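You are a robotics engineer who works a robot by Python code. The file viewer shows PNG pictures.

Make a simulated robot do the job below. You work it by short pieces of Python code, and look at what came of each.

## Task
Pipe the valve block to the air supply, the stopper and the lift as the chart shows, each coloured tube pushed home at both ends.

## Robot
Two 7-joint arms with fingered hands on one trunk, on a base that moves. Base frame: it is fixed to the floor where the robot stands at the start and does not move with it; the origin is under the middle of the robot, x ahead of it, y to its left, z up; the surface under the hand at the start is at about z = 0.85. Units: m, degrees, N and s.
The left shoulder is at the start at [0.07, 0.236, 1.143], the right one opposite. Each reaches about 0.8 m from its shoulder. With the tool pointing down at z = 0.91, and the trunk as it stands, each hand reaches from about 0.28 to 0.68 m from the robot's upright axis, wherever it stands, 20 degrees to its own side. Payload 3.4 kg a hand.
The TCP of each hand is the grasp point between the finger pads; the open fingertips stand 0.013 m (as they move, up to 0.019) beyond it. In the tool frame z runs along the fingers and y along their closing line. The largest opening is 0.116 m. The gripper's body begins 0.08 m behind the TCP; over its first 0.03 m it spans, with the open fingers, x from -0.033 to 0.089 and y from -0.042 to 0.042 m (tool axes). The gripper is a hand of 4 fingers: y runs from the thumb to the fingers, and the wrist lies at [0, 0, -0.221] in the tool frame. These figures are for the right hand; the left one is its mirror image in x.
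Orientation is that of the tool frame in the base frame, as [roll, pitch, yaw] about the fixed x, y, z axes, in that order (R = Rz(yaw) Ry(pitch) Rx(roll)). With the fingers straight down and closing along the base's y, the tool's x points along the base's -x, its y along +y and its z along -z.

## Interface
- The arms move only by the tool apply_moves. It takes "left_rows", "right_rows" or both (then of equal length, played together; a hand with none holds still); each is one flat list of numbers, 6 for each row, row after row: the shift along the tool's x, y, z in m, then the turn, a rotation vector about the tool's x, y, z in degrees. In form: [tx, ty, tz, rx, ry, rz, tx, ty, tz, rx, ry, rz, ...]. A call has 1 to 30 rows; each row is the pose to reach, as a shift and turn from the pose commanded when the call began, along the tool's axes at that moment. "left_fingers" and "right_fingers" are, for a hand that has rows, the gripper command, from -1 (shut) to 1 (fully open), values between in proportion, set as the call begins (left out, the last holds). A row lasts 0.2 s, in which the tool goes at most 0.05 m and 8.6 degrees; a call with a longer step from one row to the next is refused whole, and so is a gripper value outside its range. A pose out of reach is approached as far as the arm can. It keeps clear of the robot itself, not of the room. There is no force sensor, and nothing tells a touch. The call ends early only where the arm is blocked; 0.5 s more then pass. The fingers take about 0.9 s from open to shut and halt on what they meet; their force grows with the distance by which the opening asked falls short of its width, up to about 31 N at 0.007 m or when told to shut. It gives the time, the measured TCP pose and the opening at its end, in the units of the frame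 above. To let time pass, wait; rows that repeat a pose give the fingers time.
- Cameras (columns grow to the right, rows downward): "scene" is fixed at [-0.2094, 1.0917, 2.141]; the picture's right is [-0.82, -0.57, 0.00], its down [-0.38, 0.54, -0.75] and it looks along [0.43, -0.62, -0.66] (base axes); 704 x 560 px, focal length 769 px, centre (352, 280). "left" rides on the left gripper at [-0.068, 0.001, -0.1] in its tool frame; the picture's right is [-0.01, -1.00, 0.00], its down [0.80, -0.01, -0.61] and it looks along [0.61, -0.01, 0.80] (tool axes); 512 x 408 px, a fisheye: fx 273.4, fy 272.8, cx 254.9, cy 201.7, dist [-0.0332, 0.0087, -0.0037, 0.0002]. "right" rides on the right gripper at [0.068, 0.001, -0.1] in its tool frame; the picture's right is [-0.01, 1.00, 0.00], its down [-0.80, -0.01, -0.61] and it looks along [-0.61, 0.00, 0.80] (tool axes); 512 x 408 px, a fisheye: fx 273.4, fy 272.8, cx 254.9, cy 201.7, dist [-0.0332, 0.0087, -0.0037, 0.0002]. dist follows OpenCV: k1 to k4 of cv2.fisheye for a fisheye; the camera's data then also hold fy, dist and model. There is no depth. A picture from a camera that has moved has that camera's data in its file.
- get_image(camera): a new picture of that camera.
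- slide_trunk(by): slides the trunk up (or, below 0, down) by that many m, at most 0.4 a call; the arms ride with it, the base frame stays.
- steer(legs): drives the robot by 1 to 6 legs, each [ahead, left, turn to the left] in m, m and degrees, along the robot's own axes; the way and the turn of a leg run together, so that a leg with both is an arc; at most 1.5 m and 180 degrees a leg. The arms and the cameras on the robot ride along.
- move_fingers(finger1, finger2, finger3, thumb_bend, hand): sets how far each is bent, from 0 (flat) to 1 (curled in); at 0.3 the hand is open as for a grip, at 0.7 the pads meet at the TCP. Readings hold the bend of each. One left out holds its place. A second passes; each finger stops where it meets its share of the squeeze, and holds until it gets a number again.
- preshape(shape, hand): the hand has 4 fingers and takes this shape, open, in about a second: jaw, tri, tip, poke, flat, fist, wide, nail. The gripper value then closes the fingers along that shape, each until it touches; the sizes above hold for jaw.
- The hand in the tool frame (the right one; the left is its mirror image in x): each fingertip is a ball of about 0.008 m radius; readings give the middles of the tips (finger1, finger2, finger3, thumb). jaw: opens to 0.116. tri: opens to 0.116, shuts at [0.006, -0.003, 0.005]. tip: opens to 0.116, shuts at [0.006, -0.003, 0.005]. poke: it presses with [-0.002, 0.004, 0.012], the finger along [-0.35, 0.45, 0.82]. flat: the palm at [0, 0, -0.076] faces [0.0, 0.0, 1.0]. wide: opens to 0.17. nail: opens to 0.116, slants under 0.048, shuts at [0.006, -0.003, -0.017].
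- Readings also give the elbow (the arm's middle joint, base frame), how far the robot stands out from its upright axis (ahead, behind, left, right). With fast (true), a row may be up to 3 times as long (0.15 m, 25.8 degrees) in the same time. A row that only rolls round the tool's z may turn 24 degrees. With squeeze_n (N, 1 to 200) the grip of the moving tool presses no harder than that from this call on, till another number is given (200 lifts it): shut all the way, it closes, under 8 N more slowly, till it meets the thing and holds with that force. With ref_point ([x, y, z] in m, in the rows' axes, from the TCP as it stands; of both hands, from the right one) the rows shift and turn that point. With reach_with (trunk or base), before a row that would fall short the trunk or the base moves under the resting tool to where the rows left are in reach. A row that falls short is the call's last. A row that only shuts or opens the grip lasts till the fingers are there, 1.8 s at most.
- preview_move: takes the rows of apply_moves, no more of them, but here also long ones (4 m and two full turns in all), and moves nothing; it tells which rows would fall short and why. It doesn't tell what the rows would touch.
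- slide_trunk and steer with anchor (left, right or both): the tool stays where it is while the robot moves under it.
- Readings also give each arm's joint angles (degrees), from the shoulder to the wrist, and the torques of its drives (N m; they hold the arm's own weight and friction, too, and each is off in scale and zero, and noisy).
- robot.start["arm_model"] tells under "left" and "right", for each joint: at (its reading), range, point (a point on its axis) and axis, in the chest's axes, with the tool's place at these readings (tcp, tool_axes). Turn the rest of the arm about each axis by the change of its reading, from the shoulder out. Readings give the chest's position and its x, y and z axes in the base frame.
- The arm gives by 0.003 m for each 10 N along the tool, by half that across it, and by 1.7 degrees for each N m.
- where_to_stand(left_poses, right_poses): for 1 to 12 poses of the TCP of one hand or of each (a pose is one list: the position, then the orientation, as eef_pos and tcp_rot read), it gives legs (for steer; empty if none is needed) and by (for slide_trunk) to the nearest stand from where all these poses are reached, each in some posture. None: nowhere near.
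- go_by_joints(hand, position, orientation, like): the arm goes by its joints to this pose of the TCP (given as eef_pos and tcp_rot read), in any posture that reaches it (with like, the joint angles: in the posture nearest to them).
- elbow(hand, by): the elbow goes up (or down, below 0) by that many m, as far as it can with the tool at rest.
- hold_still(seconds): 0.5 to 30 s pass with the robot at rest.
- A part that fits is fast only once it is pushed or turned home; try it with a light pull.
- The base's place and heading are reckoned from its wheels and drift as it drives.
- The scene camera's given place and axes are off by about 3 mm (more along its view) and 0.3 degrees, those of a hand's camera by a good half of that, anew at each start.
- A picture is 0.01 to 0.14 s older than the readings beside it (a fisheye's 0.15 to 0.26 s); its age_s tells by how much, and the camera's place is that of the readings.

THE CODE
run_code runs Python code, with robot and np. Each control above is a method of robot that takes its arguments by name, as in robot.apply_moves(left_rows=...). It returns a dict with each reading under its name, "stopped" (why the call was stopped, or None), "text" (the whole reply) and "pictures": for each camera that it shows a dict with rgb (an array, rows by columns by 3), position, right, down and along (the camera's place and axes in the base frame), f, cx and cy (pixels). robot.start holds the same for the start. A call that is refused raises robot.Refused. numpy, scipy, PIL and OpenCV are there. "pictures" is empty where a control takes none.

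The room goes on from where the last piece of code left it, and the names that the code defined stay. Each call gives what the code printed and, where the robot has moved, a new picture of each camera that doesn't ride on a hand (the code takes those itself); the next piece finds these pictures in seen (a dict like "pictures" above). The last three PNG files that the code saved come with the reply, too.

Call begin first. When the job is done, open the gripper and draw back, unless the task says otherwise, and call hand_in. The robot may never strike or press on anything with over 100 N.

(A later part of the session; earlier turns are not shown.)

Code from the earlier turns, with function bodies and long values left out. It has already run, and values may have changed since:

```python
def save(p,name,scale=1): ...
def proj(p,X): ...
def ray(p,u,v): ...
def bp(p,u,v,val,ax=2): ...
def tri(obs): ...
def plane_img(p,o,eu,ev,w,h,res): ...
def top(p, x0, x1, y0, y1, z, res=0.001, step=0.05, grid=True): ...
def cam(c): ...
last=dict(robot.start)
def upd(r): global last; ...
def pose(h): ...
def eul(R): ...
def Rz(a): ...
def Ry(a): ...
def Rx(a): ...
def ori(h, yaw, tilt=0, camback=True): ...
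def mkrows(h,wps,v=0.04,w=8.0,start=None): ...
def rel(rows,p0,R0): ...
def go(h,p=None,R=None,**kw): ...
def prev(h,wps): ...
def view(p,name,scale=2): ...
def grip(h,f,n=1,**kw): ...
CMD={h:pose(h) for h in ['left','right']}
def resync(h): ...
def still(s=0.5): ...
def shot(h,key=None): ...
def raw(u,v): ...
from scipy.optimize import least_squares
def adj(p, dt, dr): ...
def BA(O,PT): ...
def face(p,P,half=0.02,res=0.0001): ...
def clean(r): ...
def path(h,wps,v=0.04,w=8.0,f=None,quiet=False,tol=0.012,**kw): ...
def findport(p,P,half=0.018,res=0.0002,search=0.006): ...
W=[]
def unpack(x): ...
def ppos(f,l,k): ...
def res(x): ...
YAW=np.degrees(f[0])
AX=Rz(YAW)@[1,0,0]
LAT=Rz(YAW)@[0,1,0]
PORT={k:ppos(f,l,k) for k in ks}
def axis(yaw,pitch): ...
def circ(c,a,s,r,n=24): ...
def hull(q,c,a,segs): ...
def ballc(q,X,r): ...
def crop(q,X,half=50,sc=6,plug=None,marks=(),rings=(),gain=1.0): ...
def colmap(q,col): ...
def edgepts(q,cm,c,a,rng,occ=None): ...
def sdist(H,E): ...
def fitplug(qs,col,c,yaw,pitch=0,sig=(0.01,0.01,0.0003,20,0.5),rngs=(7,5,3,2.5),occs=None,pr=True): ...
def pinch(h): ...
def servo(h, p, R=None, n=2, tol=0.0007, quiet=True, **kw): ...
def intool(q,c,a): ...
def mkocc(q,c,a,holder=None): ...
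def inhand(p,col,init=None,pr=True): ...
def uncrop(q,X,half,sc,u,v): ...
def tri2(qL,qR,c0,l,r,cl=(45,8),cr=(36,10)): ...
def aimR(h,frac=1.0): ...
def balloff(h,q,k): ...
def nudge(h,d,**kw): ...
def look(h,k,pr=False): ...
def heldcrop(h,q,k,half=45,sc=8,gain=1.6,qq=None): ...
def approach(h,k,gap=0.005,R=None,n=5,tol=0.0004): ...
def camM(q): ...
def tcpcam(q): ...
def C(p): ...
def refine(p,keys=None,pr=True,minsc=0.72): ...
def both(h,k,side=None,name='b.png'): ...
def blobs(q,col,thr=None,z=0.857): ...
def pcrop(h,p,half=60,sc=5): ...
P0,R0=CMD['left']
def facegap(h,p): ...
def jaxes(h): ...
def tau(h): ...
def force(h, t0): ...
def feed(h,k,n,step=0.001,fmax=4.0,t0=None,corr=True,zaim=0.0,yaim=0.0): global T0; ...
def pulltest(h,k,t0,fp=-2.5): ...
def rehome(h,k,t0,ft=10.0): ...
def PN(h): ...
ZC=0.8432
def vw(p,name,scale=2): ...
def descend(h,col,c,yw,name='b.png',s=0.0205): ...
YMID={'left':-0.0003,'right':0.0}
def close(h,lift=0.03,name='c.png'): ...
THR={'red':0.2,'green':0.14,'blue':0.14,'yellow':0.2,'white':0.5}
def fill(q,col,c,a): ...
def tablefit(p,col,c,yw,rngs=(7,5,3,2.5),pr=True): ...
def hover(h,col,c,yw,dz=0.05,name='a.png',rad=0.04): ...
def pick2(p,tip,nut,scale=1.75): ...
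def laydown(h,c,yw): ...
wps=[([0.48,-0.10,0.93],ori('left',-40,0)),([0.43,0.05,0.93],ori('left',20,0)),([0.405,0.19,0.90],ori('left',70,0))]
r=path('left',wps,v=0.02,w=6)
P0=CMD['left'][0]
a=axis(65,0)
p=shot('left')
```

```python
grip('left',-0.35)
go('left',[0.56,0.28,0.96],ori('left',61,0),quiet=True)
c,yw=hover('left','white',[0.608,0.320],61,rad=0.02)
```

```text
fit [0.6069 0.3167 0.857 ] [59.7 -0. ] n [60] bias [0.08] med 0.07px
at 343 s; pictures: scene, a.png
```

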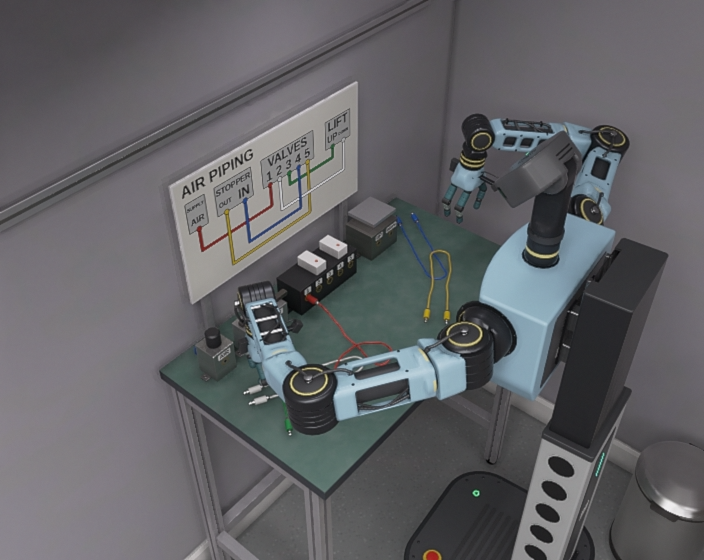

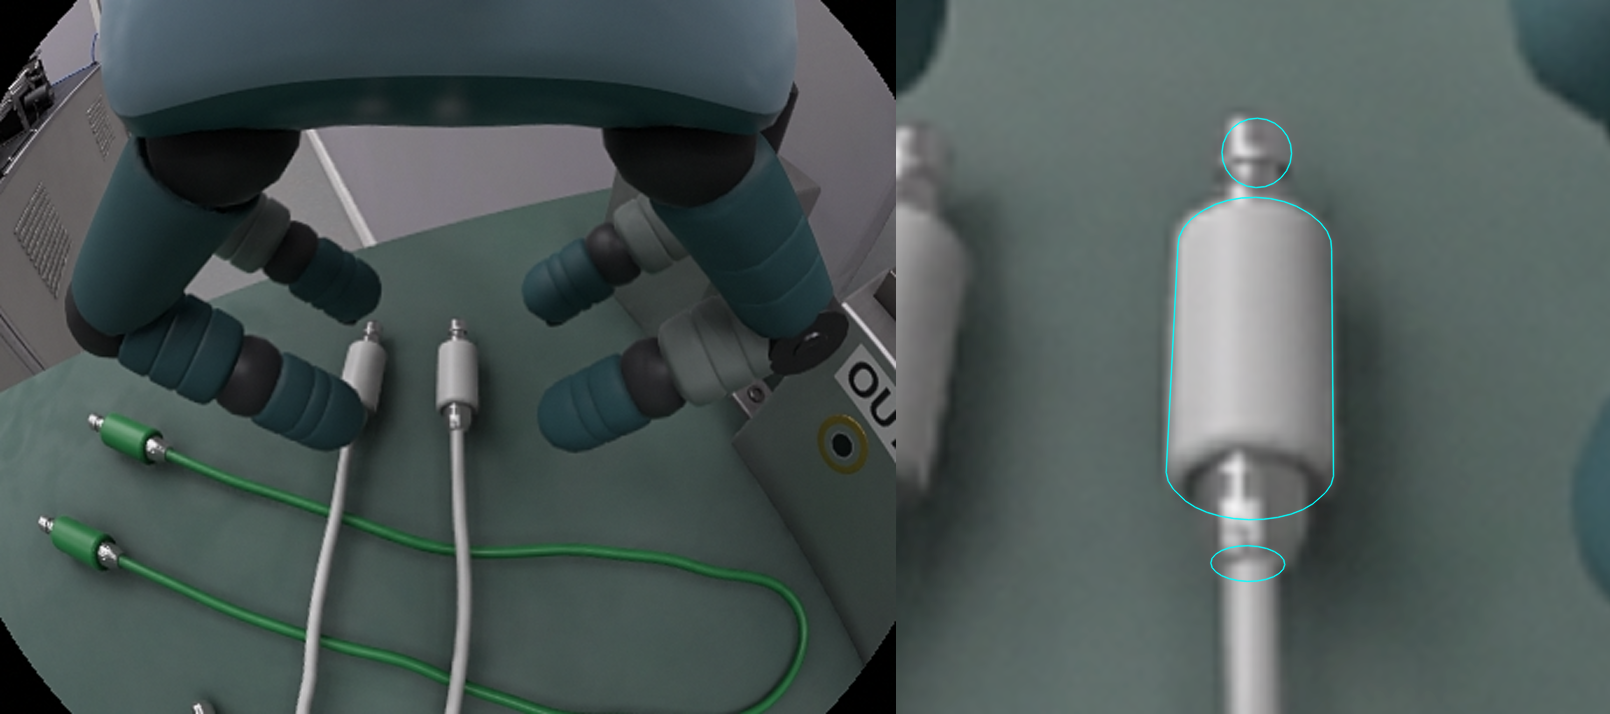

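```python
p=shot('left'); q=C(p)
def bpv(p,u,v,z=0.852,scale=1.75): return bp(C(p),511-(u+0.5)/scale+0.5,407-(v+0.5)/scale+0.5,z)
for uv in [(400,540),(450,549),(520,551)]:
    X=bpv(p,*uv); print((X-c)@axis(yw,0),(X-c)@axis(yw+90,0))
THR['white']=0.4
def descend(h,col,c,yw,name='b.png',s=0.0205,f=-0.6):
    R=ori(h,yw,0); a=axis(yw,0); T=c-a*s; T[2]=ZC
    servo(h,T+[0,0,0.012],R,f=f,v=0.015)
    p=shot(h); q,c,yw=tablefit(p,col,c,yw,rngs=(5,3)); ims=[crop(q,c,70,4,plug=(c,axis(yw,0)),gain=1.4)]
    P,Rr=q['tcp']; a=axis(yw,0); T=c-a*s; T[2]=ZC+0.002
    go(h,CMD[h][0]+(T-P),ori(h,yw,0),v=0.004,quiet=True)
    for i in range(3):
        p=shot(h); q,c2,yw2=tablefit(p,col,c,yw,rngs=(4,3),pr=False); P,Rr=q['tcp']; ct=Rr.T@(c2-P); z=(P[2]+p['tcp'][0][2])/2
        print(' in tool',(ct*1000).round(1),'yaw %.1f'%(yw2-yw),'z %.4f cmd %.4f'%(z,CMD[h][0][2]))
        d=Rr@np.array([0,ct[1]-YMID[h],0]); d[2]=max(-0.003,ZC-0.0003-z) if i==0 else min(0,max(-0.001,ZC-z))
        if i>0 and abs(ct[1]-YMID[h])<0.0007 and z<ZC+0.0006: break
        if i<2: go(h,CMD[h][0]+d,None,v=0.003,quiet=True)
    ims.append(crop(q,c2,70,4,plug=(c2,axis(yw2,0)),gain=1.4)); save(np.hstack(ims),name)
    return c2,yw2
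c,yw=descend('left','white',c,yw,f=-0.66)
```

```text
-0.05713052498896161 0.01606176783892723
-0.059398111881510895 0.000908513039828366
-0.05994369287913401 -0.02011848688016099
left servo err [-0.7 -0.   0.2] cmd-p [-0.6 -0.6  0.9]
fit [0.6071 0.3181 0.857 ] [61. -0.] n [85] bias [0.17] med 0.09px
 in tool [ 21.6  -0.6 -11.2] yaw -0.2 z 0.8458 cmd 0.8454
 in tool [ 22.8  -0.5 -12.3] yaw -0.3 z 0.8442 cmd 0.8424
 in tool [ 22.7  -0.7 -12.2] yaw -0.2 z 0.8443 cmd 0.8414
at 351 s; pictures: scene, b.png
```

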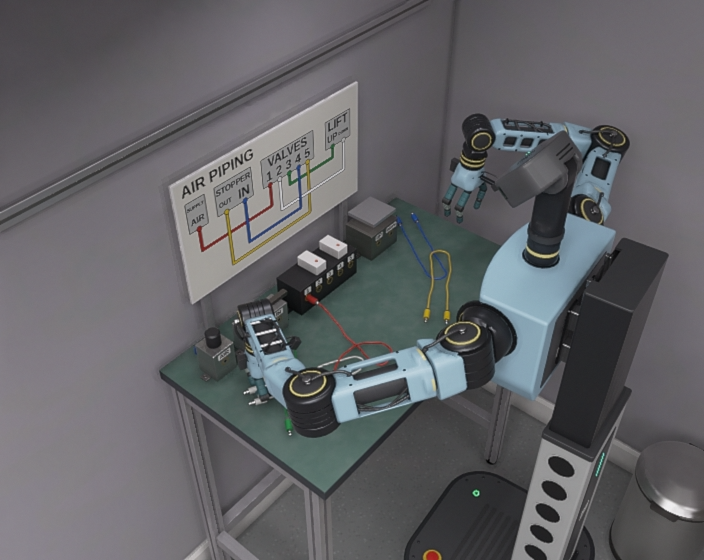

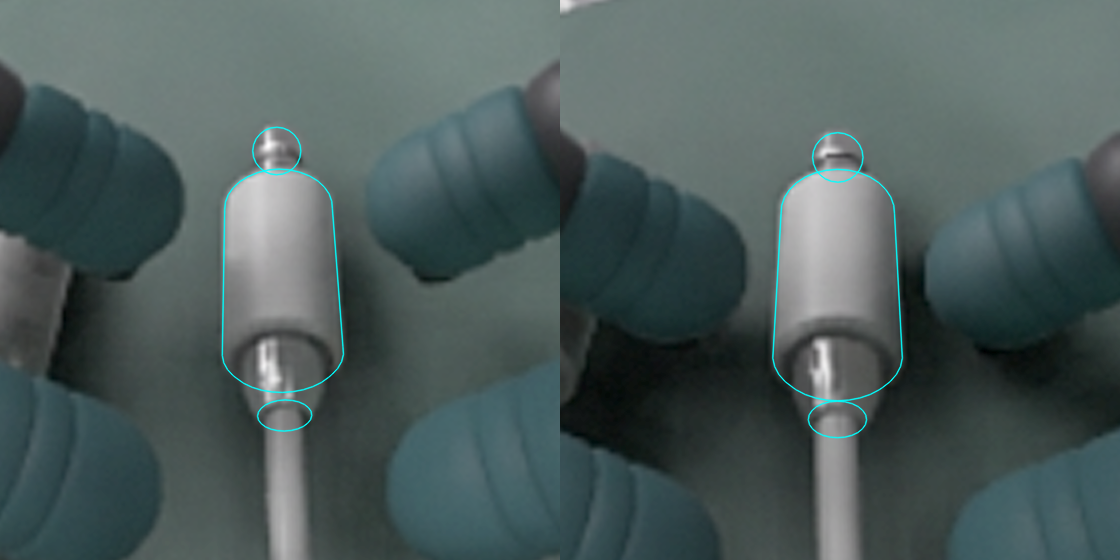

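```python
grip('left',-0.75)
p=shot('left'); q,c2,yw2=tablefit(p,'white',c,yw,rngs=(4,3),pr=False); P,Rr=q['tcp']; print(Rr.T@(c2-P),P[2],p['tcp'][0][2],p['tips'],eul(Rr))
save(crop(q,c2,80,4,plug=(c2,axis(yw2,0)),gain=1.4),'b.png')
p=close('left')
```

```text
[ 0.0223 -0.002  -0.0126] 0.8443176401899664 0.8437 [[-0.0178  0.014  -0.018 ]
 [ 0.0192  0.0161 -0.0166]
 [ 0.0185 -0.0145 -0.0169]
 [-0.0178 -0.0153 -0.0182]] [-179.5854   -0.2144   60.6453]
[[-0.0183, 0.0072, -0.0163], [0.0188, 0.0115, -0.0184], [0.0188, -0.0116, -0.0191], [-0.0188, -0.0058, -0.0175]]
[ 0.0185  0.0111 -0.0164  0.0195 -0.0117 -0.0176]
at 357 s; pictures: scene, b.png, c.png
```

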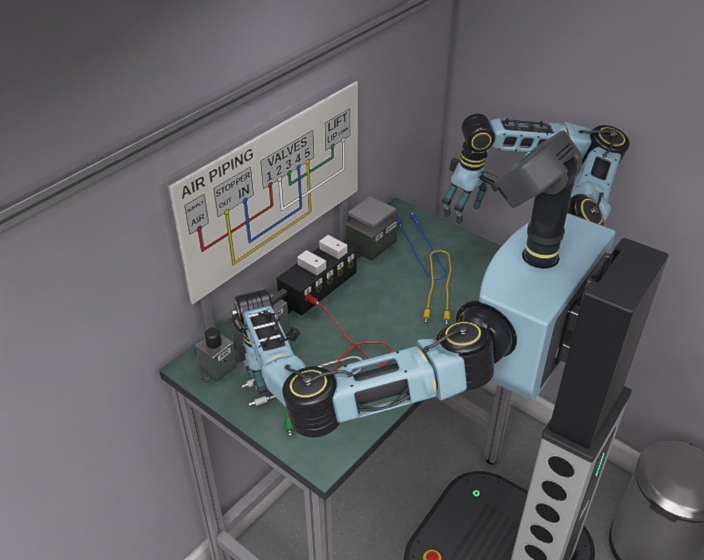

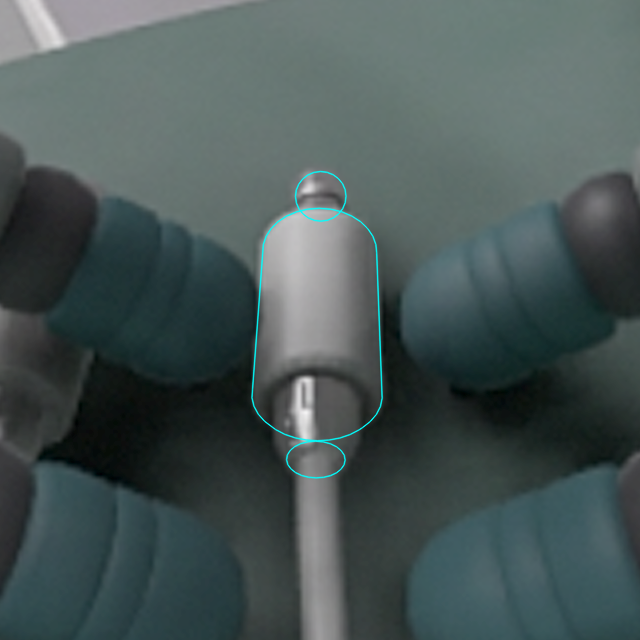

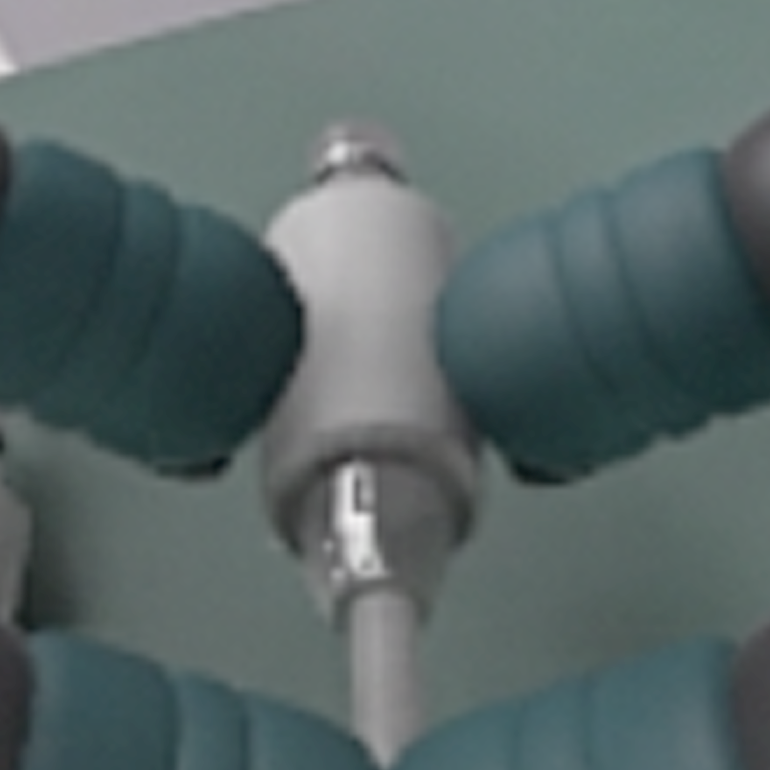

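```python
wps=[([0.58,0.30,0.95],ori('left',61,0)),([0.55,0.28,1.14],ori('left',40,0))]
prev('left',wps); path('left',wps,v=0.02)
p=shot('left'); vw(p,'a.png',1.75); print(p['tips'][1:3].ravel())
def scn(name='s.png',box=(150,170,480,470),sc=3):
    S=cam('scene'); save(np.ascontiguousarray(S['rgb'][box[1]:box[3],box[0]:box[2]]),name,sc); return S
scn();
```

```text
every row is in reach
left fingertips at the last pose, as now bent (base frame): [[0.539, 0.261, 1.157], [0.572, 0.282, 1.158], [0.556, 0.3, 1.159], [0.531, 0.271, 1.158]]
left at [0.5517 0.2809 1.142 ] [179.8  -0.1  39.9] err [1.7 0.9 2. ] [-0.1 -0.2 -0.1] w 0.0001 j [113.9, 55.7, -85.7, 93.6, 105.9, -112.5, -8.4]
[ 0.0189  0.0115 -0.0177  0.0181 -0.011  -0.018 ]
at 364 s; pictures: scene, a.png, s.png
```

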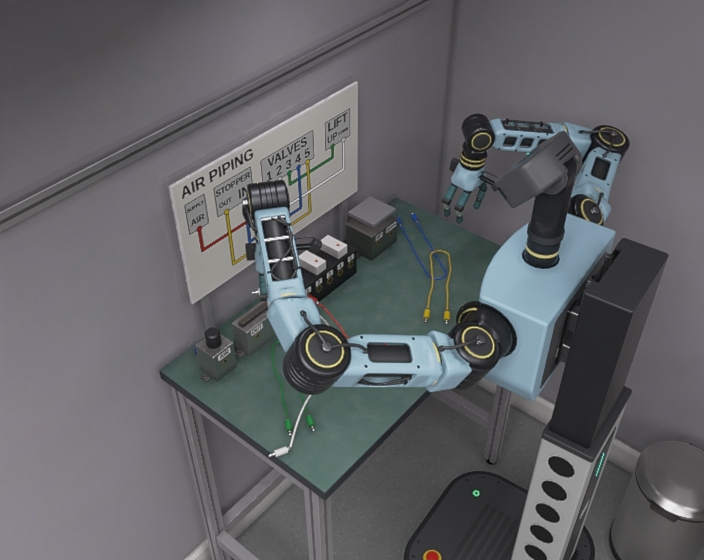

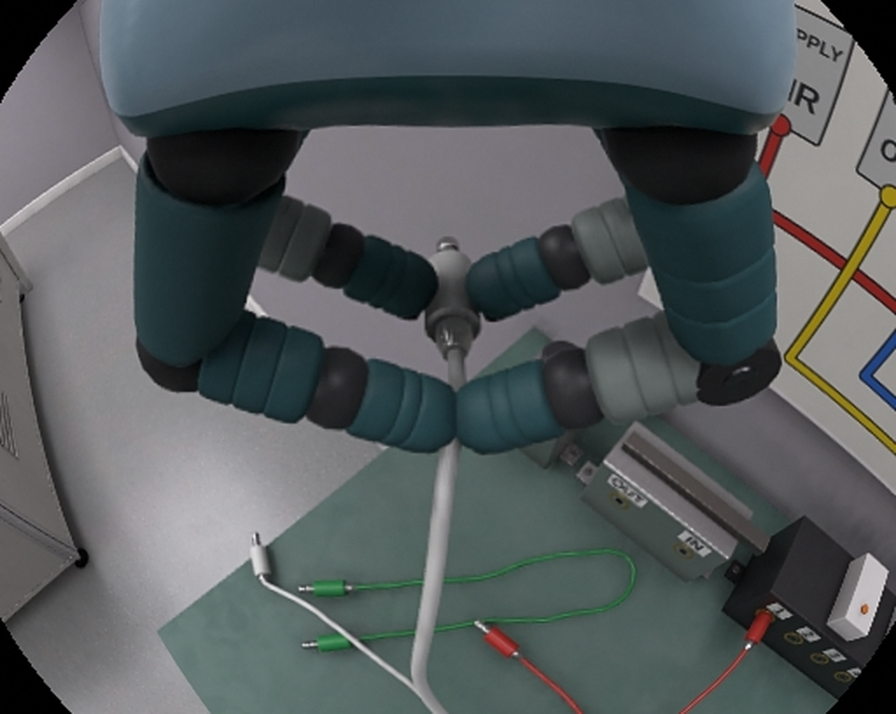

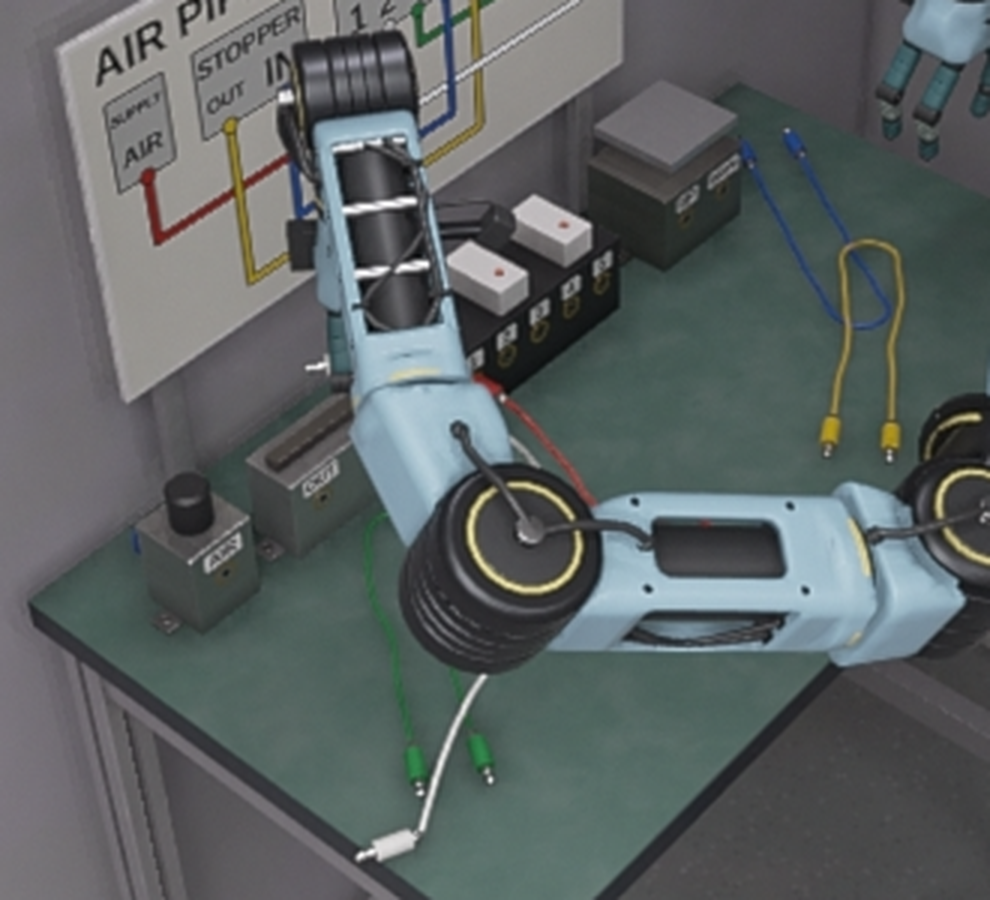

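```python
path('left',[([0.55,0.18,1.16],ori('left',10,0)),([0.55,0.08,1.16],ori('left',0,0))],v=0.02)
p=shot('left'); vw(p,'a.png',1.75); print(p['tips'][1:3].ravel())
S=cam('scene'); save(np.ascontiguousarray(S['rgb'][300:560,330:704]),'s.png',3)
print('skirting right',bp(R0 if isinstance(R0,dict) else W[7],125,5,0.0) if isinstance(R0,dict) else '', bp(S,560,437,0.0),bp(S,690,440,0.4),bp(S,650,470,0.4))
print('base',[bp(S,u,v,0.2).round(3) for u,v in [(405,555),(425,510),(447,482),(470,473),(500,477),(530,492)]])
```

```text
left at [0.5502 0.0784 1.1612] [-179.9   -0.1    0. ] err [ 0.2 -1.6  1.2] [ 0.1 -0.1  0. ] w 0.0001 j [119.7, 24.8, -90.3, 83.4, 115.7, -104.6, -28.1]
[ 0.0189  0.0115 -0.0177  0.0181 -0.011  -0.018 ]
skirting right  [ 0.143  -0.6537  0.    ] [-0.2227 -0.5253  0.4   ] [-0.1648 -0.3641  0.4   ]
base [array([0.294, 0.121, 0.2  ]), array([ 0.321, -0.029,  0.2  ]), array([ 0.316, -0.147,  0.2  ]), array([ 0.276, -0.213,  0.2  ]), array([ 0.196, -0.252,  0.2  ]), array([ 0.101, -0.256,  0.2  ])]
at 367 s; pictures: scene, a.png, s.png
```

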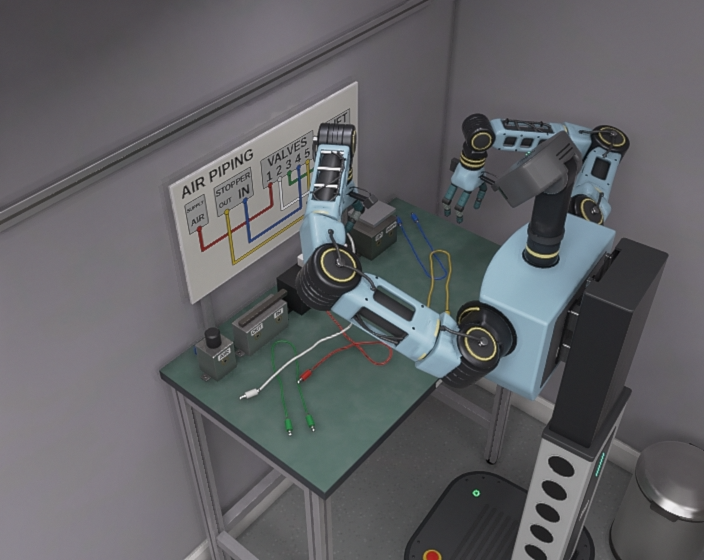

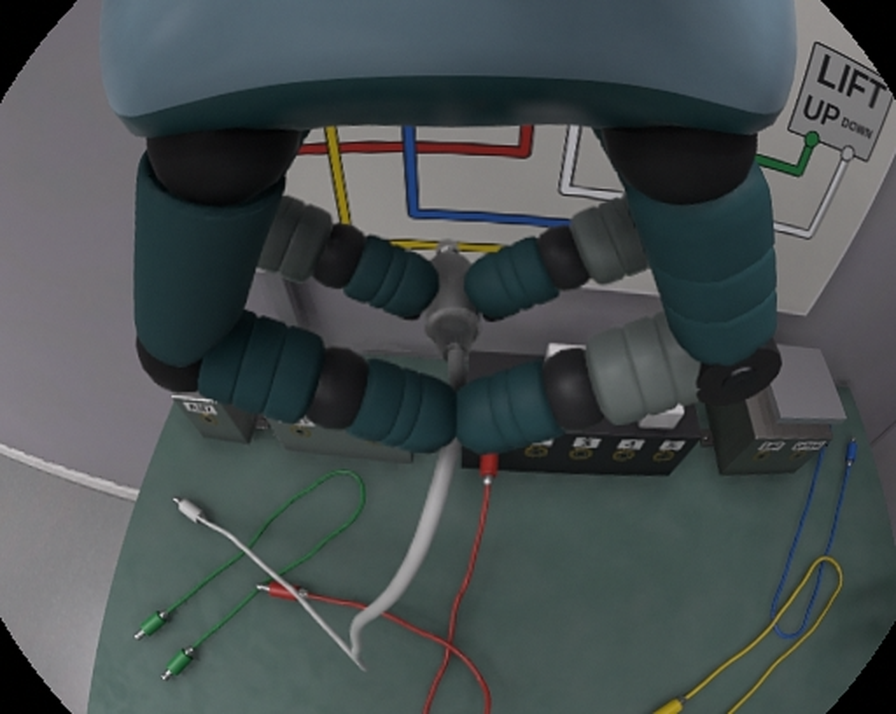

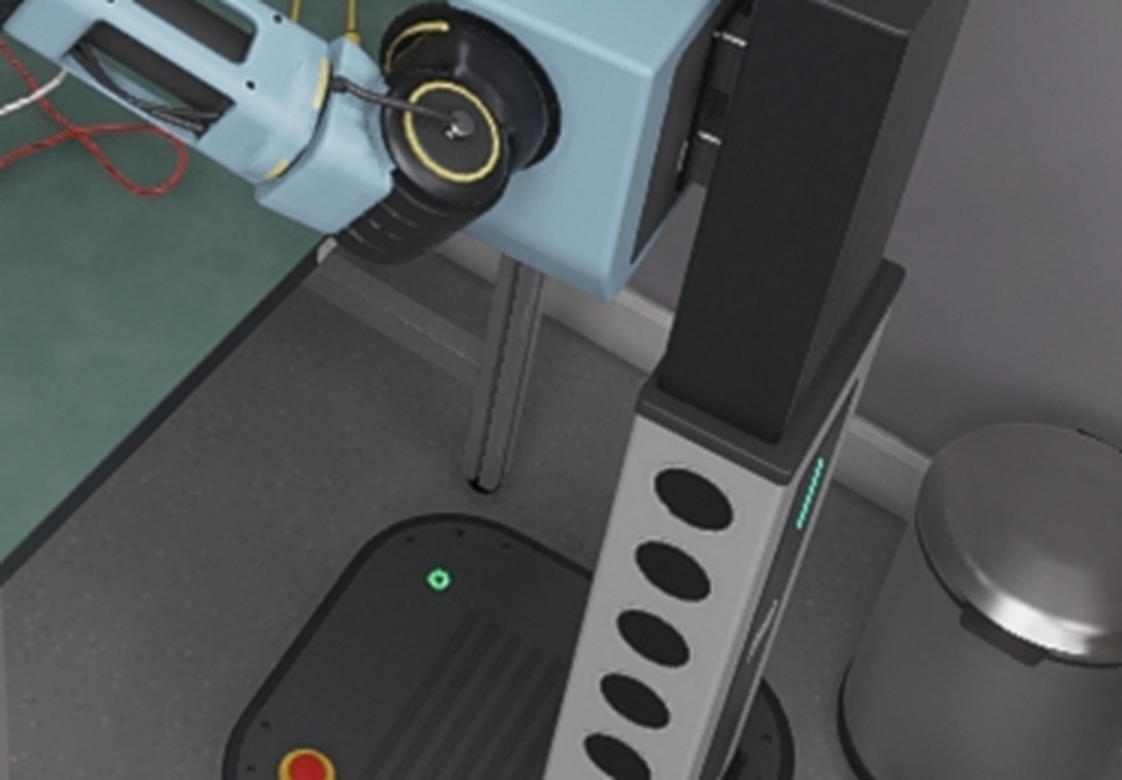

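```python
print(last['right_elbow'],last['stands out'],last['robot x, y, heading'],last['right_joint angles'])
grip('right',-0.8)
go('right',[0.46,-0.20,1.06],ori('right',10,20))
print(last['right_elbow'],last['stands out'])
r=upd(robot.elbow(hand='right',by=-0.12)); print(clean(r),last['right_elbow'],last['stands out'],last['right_joint angles'])
b=np.array(last['robot x, y, heading'][:2]+[0])
for n,X in [('elbow',last['right_elbow']),('hand',last['right_eef_pos']),('lhand',last['left_eef_pos']),('lelbow',last['left_elbow'])]:
    print(n,Rz(-30)@(np.array(X)-b)+[0.115,-0.01,0])
```

```text
[0.2086, -0.5062, 1.1862] [0.507, 0.263, 0.386, 0.574] [0.0911, 0.0012, 0.2] [129.3, 85.2, -115.3, 127.2, 97.0, -95.7, -43.5]
right at [ 0.4606 -0.2007  1.0585] [-179.6   19.9 -169.9] err [ 0.6 -0.7 -1.5] [-0.4  0.  -0. ] w 0.011 j [129.8, 71.0, -105.3, 141.5, 98.0, -84.4, -30.1]
[0.256, -0.4846, 1.2329] [0.507, 0.263, 0.387, 0.549]
[] [0.3023, -0.4649, 1.1217] [0.507, 0.263, 0.388, 0.538] [63.0, 60.8, -37.0, 141.7, 85.4, -109.2, -29.4]
elbow [ 0.0649 -0.5193  1.1217]
hand [ 0.3338 -0.3678  1.0588]
lhand [ 0.5516 -0.1714  1.16  ]
lelbow [0.5307 0.1249 1.297 ]
at 372 s; pictures: scene
```

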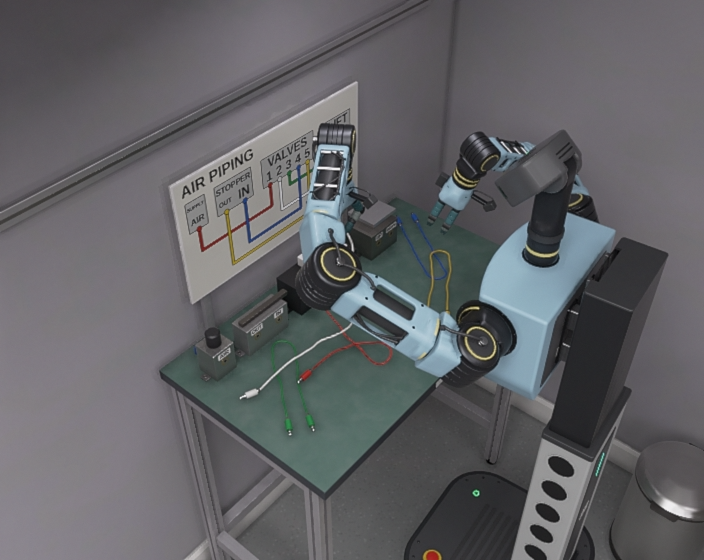

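```python
r=upd(robot.steer(legs=[[0,0,-30],[0.03,0,0]])); print(clean(r),last['robot x, y, heading'],last['right_elbow'])
still(1.0); resync('left'); resync('right')
go('left',[0.55,-0.17,1.12],ori('left',-10,0),v=0.02)
p=shot('left'); vw(p,'a.png',1.75); print(p['tips'][1:3].ravel())
prev('left',[(PORT['DOWN']-AX*0.07+[0,0,-0.014],ori('left',YAW,0)),(PORT['DOWN']-AX*0.025+[0,0,-0.014],ori('left',YAW,0))])
```

```text
[] [0.1144, -0.0128, -30.3] [0.0652, -0.5253, 1.1184]
left at [ 0.5484 -0.1716  1.1228] [179.8   0.2  -9.9] err [-1.6 -1.6  2.8] [-0.2  0.2  0.1] w 0.0001 j [118.2, 28.5, -93.9, 91.4, 115.1, -98.6, -5.7]
[ 0.0189  0.0115 -0.0177  0.0181 -0.011  -0.018 ]
every row is in reach
left fingertips at the last pose, as now bent (base frame): [[0.601, -0.28, 0.895], [0.638, -0.287, 0.897], [0.64, -0.265, 0.897], [0.602, -0.267, 0.896]]
at 380 s; pictures: scene, a.png
```

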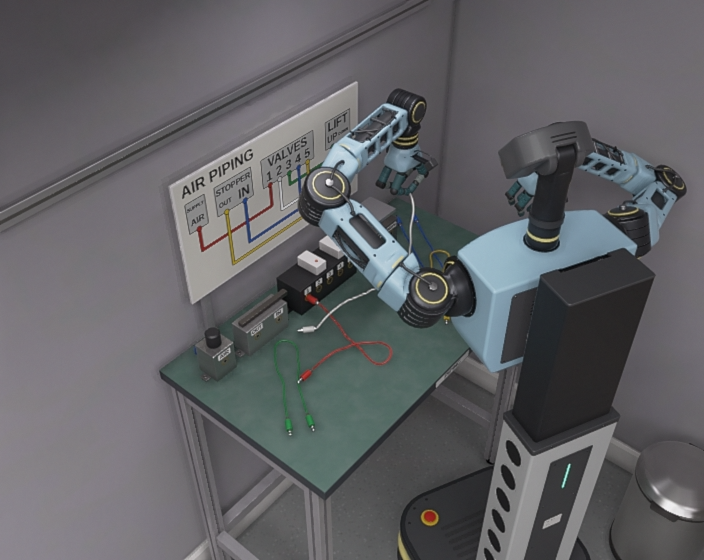

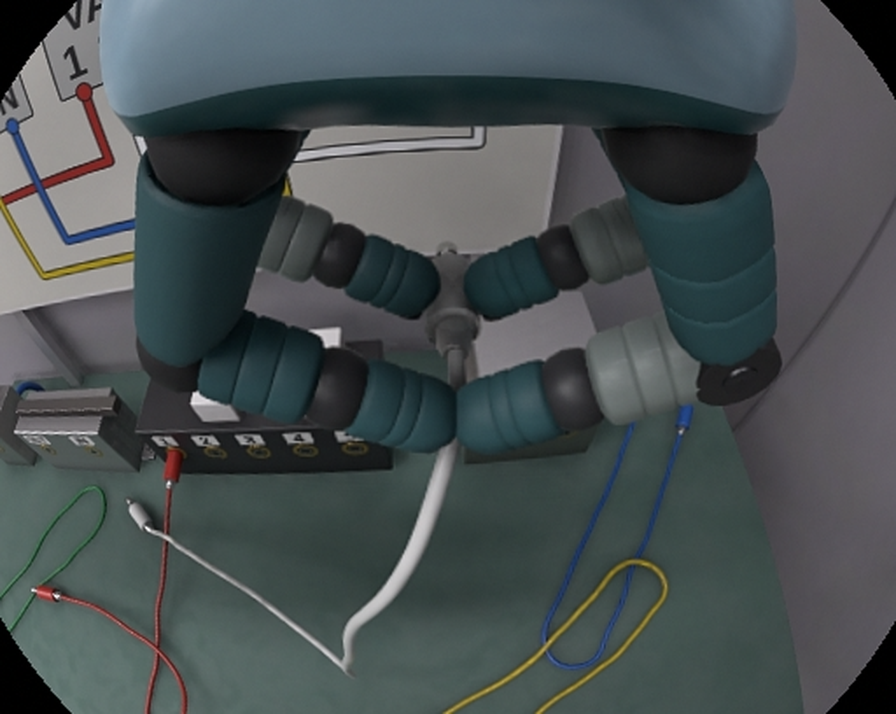

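```python
path('left',[([0.55,-0.27,1.16],ori('left',YAW,0)),([0.55,-0.25,1.02],None),([0.555,-0.21,0.93],None)],v=0.02)
p=shot('left'); vw(p,'a.png',1.75); q=C(p)
for k in PORT:
    uv=proj(q,PORT[k])
    if 20<uv[0]<490 and 20<uv[1]<335:
        hc,rc,sc=findport(q,PORT[k],half=0.026); print(k,'%.1f %.1f %.2f'%((rc-PORT[k])@LAT*1000,(rc-PORT[k])[2]*1000,sc))
save(pcrop('left',p,55,7),'b.png')
```

```text
left at [ 0.5562 -0.2125  0.9308] [179.8  -0.1  -4.5] err [ 1.2 -2.5  0.8] [-0.2 -0.1 -0. ] w 0.0001 j [102.2, 22.1, -107.1, 91.4, 101.0, -77.2, 2.0]
2 -1.8 -0.6 0.83
3 -1.8 -0.8 0.88
4 9.4 6.8 0.12
5 -5.0 14.6 0.12
UP 6.4 14.2 0.39
DOWN 8.8 -8.6 0.30
at 385 s; pictures: scene, a.png, b.png
```

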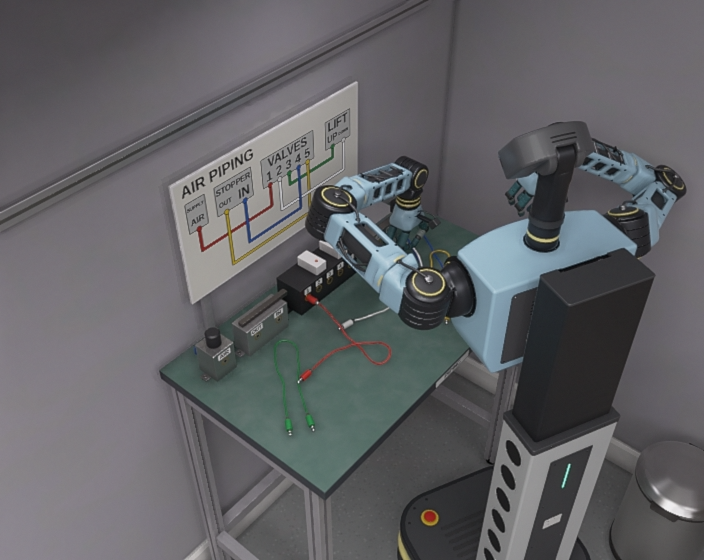

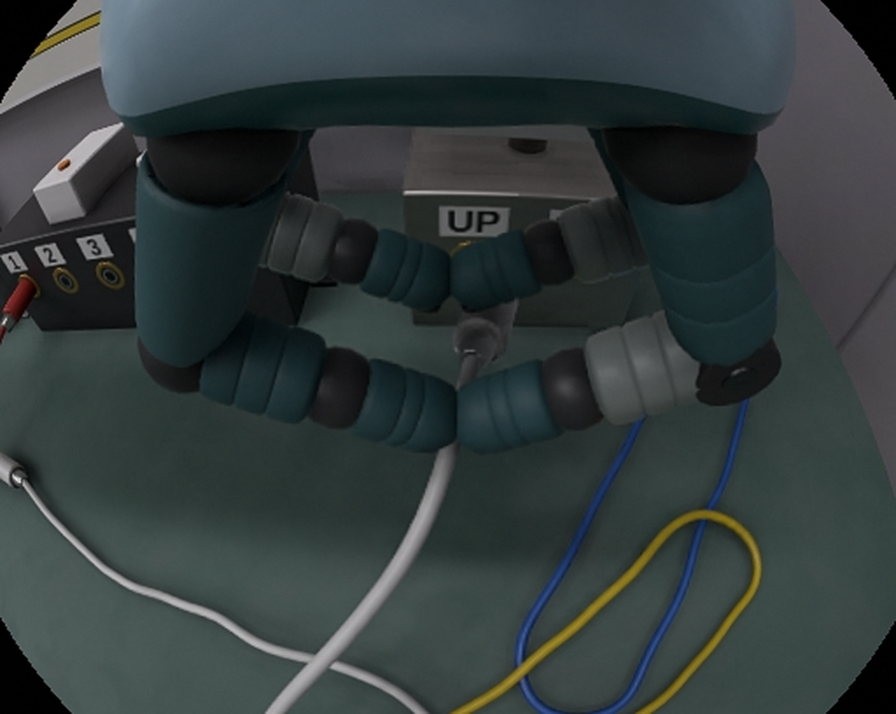

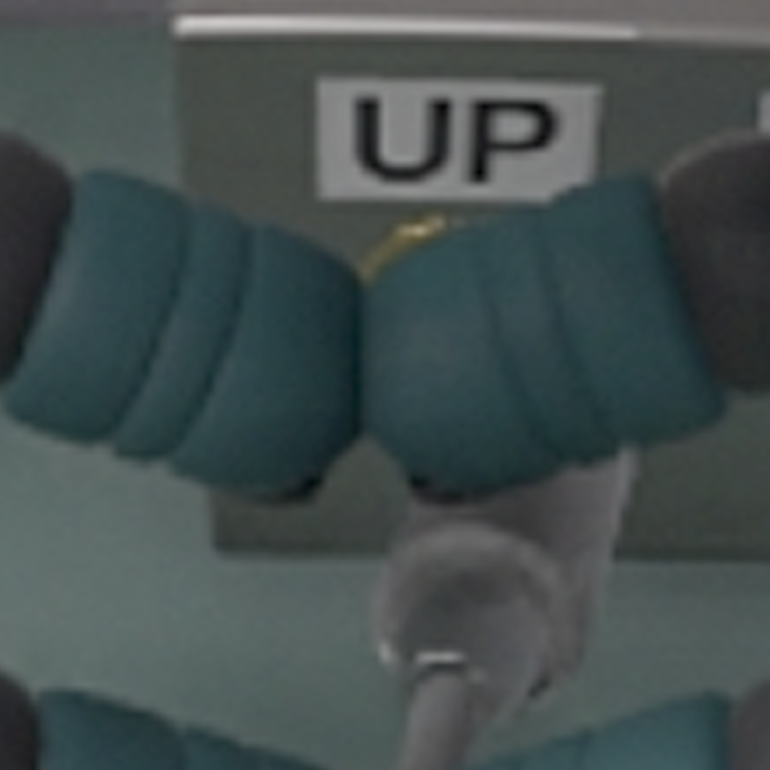

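```python
go('left',[0.55,-0.185,0.862],ori('left',0,0),v=0.01)
p=shot('left'); vw(p,'a.png',1.5)
grip('left',-0.4); still(1.5)
p=shot('left'); vw(p,'b.png',1.75)
```

```text
left at [ 0.5488 -0.1853  0.8629] [179.9   0.1  -0.3] err [-1.2 -0.3  0.9] [-0.1  0.1 -0.3] w 0.0001 j [97.9, 24.9, -113.6, 96.2, 95.4, -69.1, 8.8]
at 391 s; pictures: scene, a.png, b.png
```

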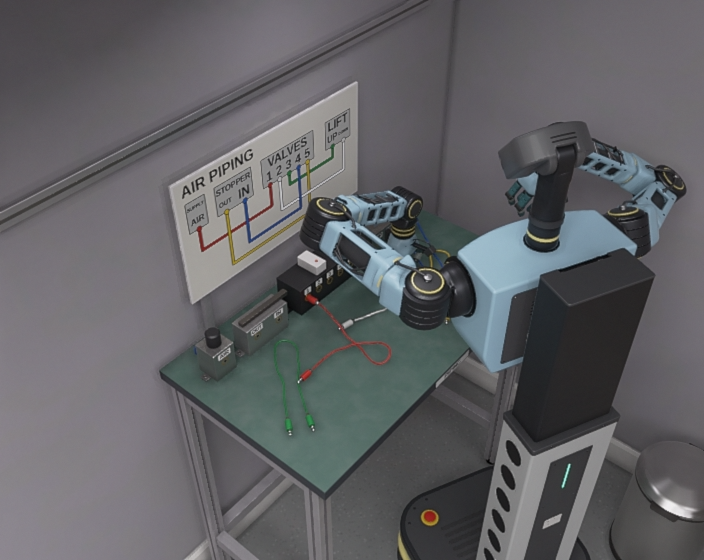

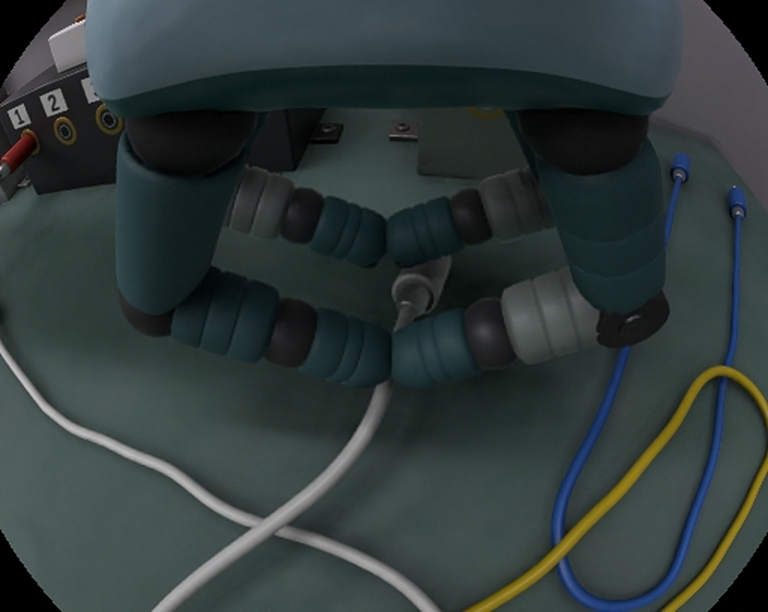

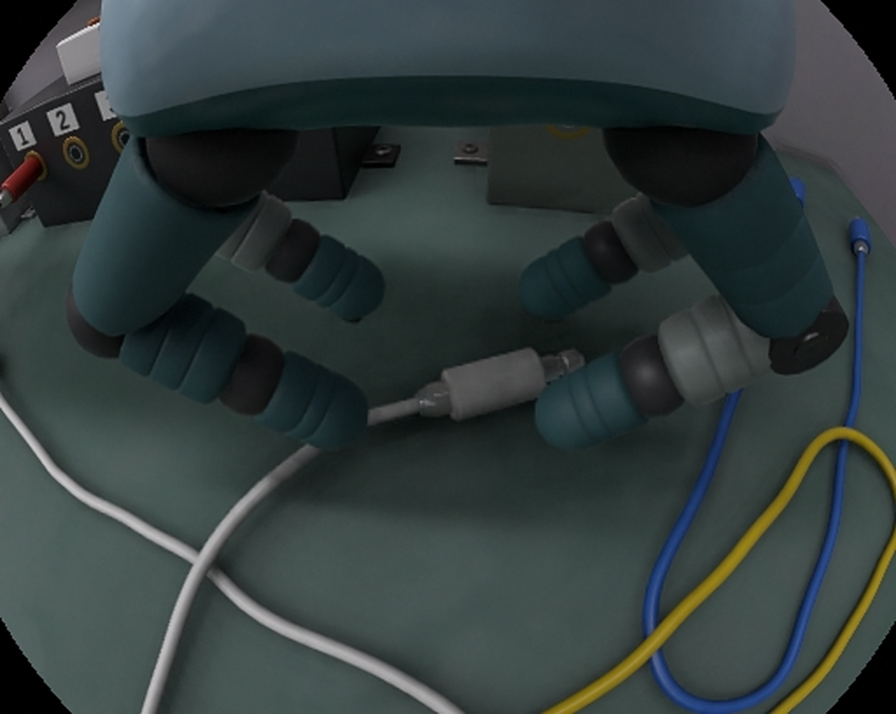

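```python
go('left',CMD['left'][0]+[0,0,0.05],None,v=0.012,quiet=True)
go('left',[0.50,-0.12,1.06],ori('left',-5,0),f=0.6)
p=shot('left'); vw(p,'a.png',1.75); save(top(C(p),0.28,0.72,-0.46,0.36,0.853,res=0.0007),'b.png')
```

```text
left at [ 0.4996 -0.119   1.0607] [180.    0.1  -4.7] err [-0.4  1.   0.7] [0.  0.1 0.3] w 0.0919 j [118.8, 39.7, -98.7, 115.5, 114.0, -89.5, 9.5]
at 394 s; pictures: scene, a.png, b.png
```

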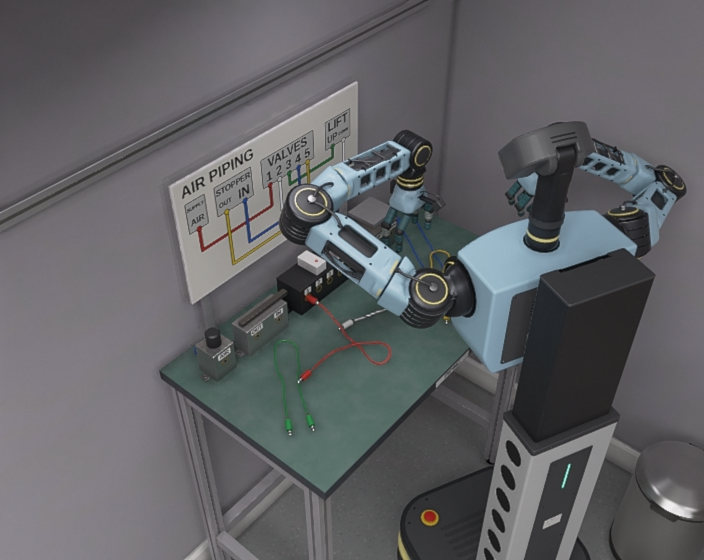

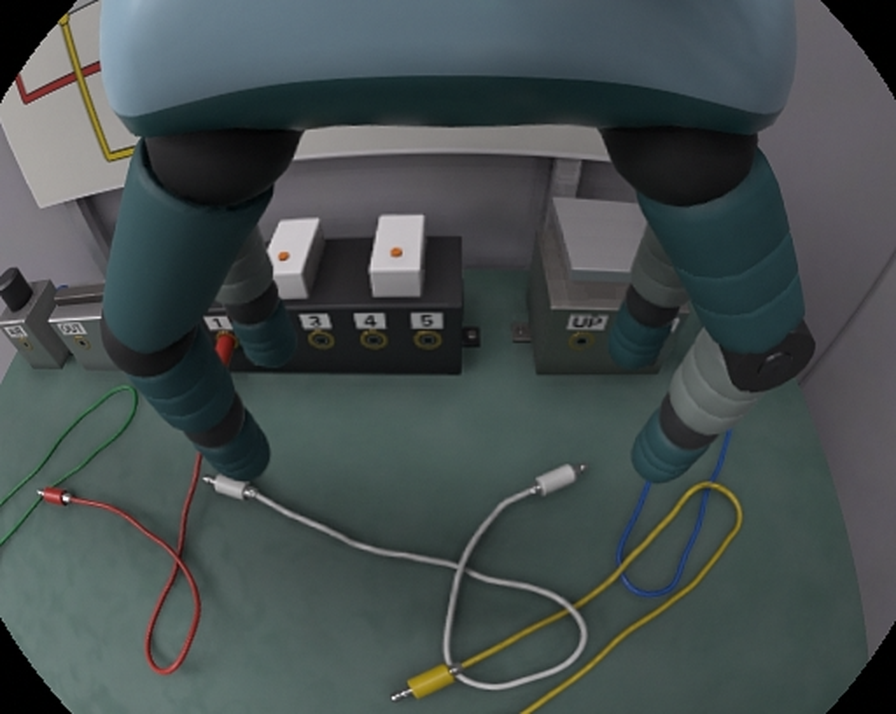

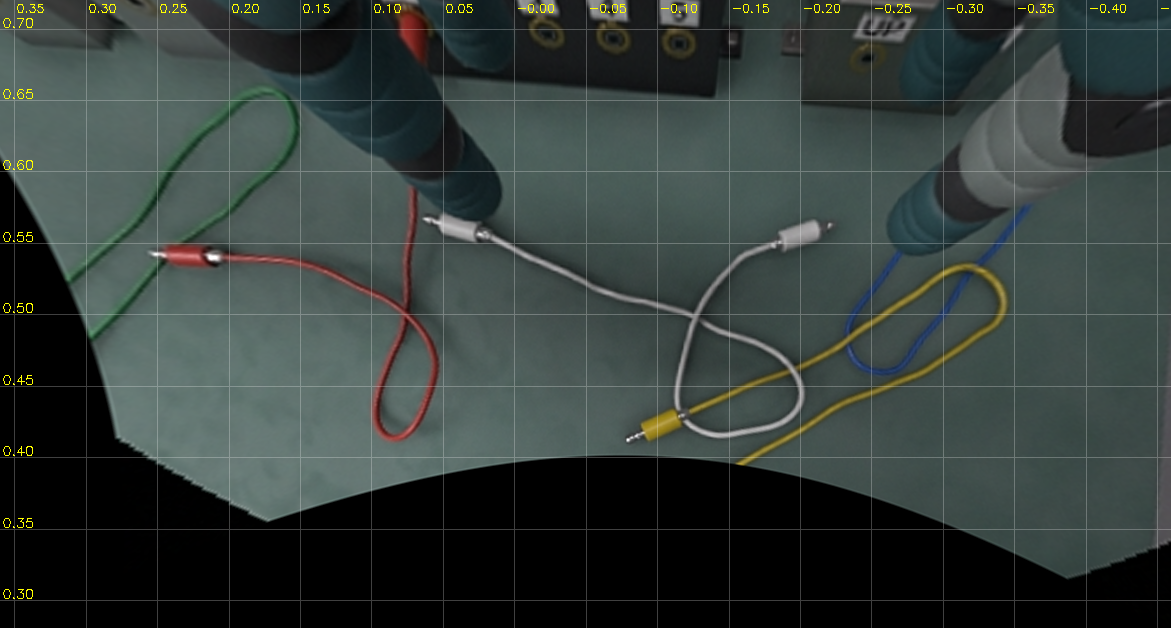

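```python
PORT0={k:v.copy() for k,v in PORT.items()}; YAW0=YAW; USED={'1'}
def relocalize(views):
    global PORT,YAW,AX,LAT
    ob=[]
    for i,p in enumerate(views):
        q=C(p)
        for k in PORT:
            uv=proj(q,PORT[k])
            if k not in USED and 20<uv[0]<490 and 20<uv[1]<335 and np.linalg.norm(PORT[k]-q['position'])<0.36:
                hc,rc,sc=findport(q,PORT[k],half=0.022)
                if sc>0.78: ob.append((i,k,proj(q,rc)))
    cen=np.mean(list(PORT.values()),0)
    def T(x,P): return Rz(x[3])@(P-cen)+cen+x[:3]*1e-3
    def res(x):
        pv=x[4:].reshape(-1,6); r=[[x[2]/0.5],(pv[:,:3]/0.7).ravel(),(pv[:,3:]/0.12).ravel()]
        Cs=[adj(C(p),pv[i,:3]*1e-3,np.radians(pv[i,3:])) for i,p in enumerate(views)]
        for i,k,uv in ob: r.append((proj(Cs[i],T(x,PORT[k]-AX*0.0004))-uv)/0.25)
        return np.concatenate(r)
    s=least_squares(res,np.zeros(4+6*len(views)),loss='soft_l1'); x=s.x
    print('shift',x[:4].round(2),len(ob),[(i,k) for i,k,_ in ob],'rms px',np.sqrt(np.mean(s.fun[-2*len(ob):]**2))*0.25)
    PORT={k:T(x,P) for k,P in PORT.items()}; YAW+=x[3]; AX=Rz(YAW)@[1,0,0]; LAT=Rz(YAW)@[0,1,0]
vs=[]
grip('left',1.0)
for pos,yw_,tl in [([0.56,-0.05,0.95],-5,10),([0.55,-0.13,0.95],25,10),([0.55,-0.17,0.95],-30,10),([0.56,-0.25,0.94],-5,10),([0.56,0.18,0.95],-5,10)]:
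    go('left',pos,ori('left',yw_,tl),quiet=True); vs.append(shot('left'))
relocalize(vs)
go('left',[0.54,-0.15,0.96],ori('left',-72,0),quiet=True,f=-0.35)
c,yw=hover('left','white',[0.555,-0.198],-72,rad=0.025)
```

```text
TEXT: ['left hand out of reach, approached as far as the arm can: row 9 (row 9: joint 4 at its end (1 is at the shoulder); short by 0.01 m and 0.0 degrees)']
OFF AIM 0.08837256361563801 0.22360677504512383
shift [-0.39 -1.68 -0.01 -0.08] 19 [(0, '2'), (0, '3'), (0, '4'), (0, '5'), (0, 'DOWN'), (1, '2'), (1, '3'), (1, '4'), (1, '5'), (1, 'DOWN'), (2, '3'), (2, 'UP'), (2, 'DOWN'), (3, '3'), (3, 'UP'), (3, 'DOWN'), (4, 'AIR'), (4, 'IN'), (4, '2')] rms px 0.05768262765077686
Traceback (most recent call last):
  File "code54", line 29, in <module>
    c,yw=hover('left','white',[0.555,-0.198],-72,rad=0.025)
         ~~~~~^^^^^^^^^^^^^^^^^^^^^^^^^^^^^^^^^^^^^^^^^^^^^
  File "code38", line 22, in hover
    if not bl: raise RuntimeError('no plug near: %s'%blobs(q,col))
               ^^^^^^^^^^^^^^^^^^^^^^^^^^^^^^^^^^^^^^^^^^^^^^^^^^^
RuntimeError: no plug near: []
at 412 s; pictures: scene, a.png
```

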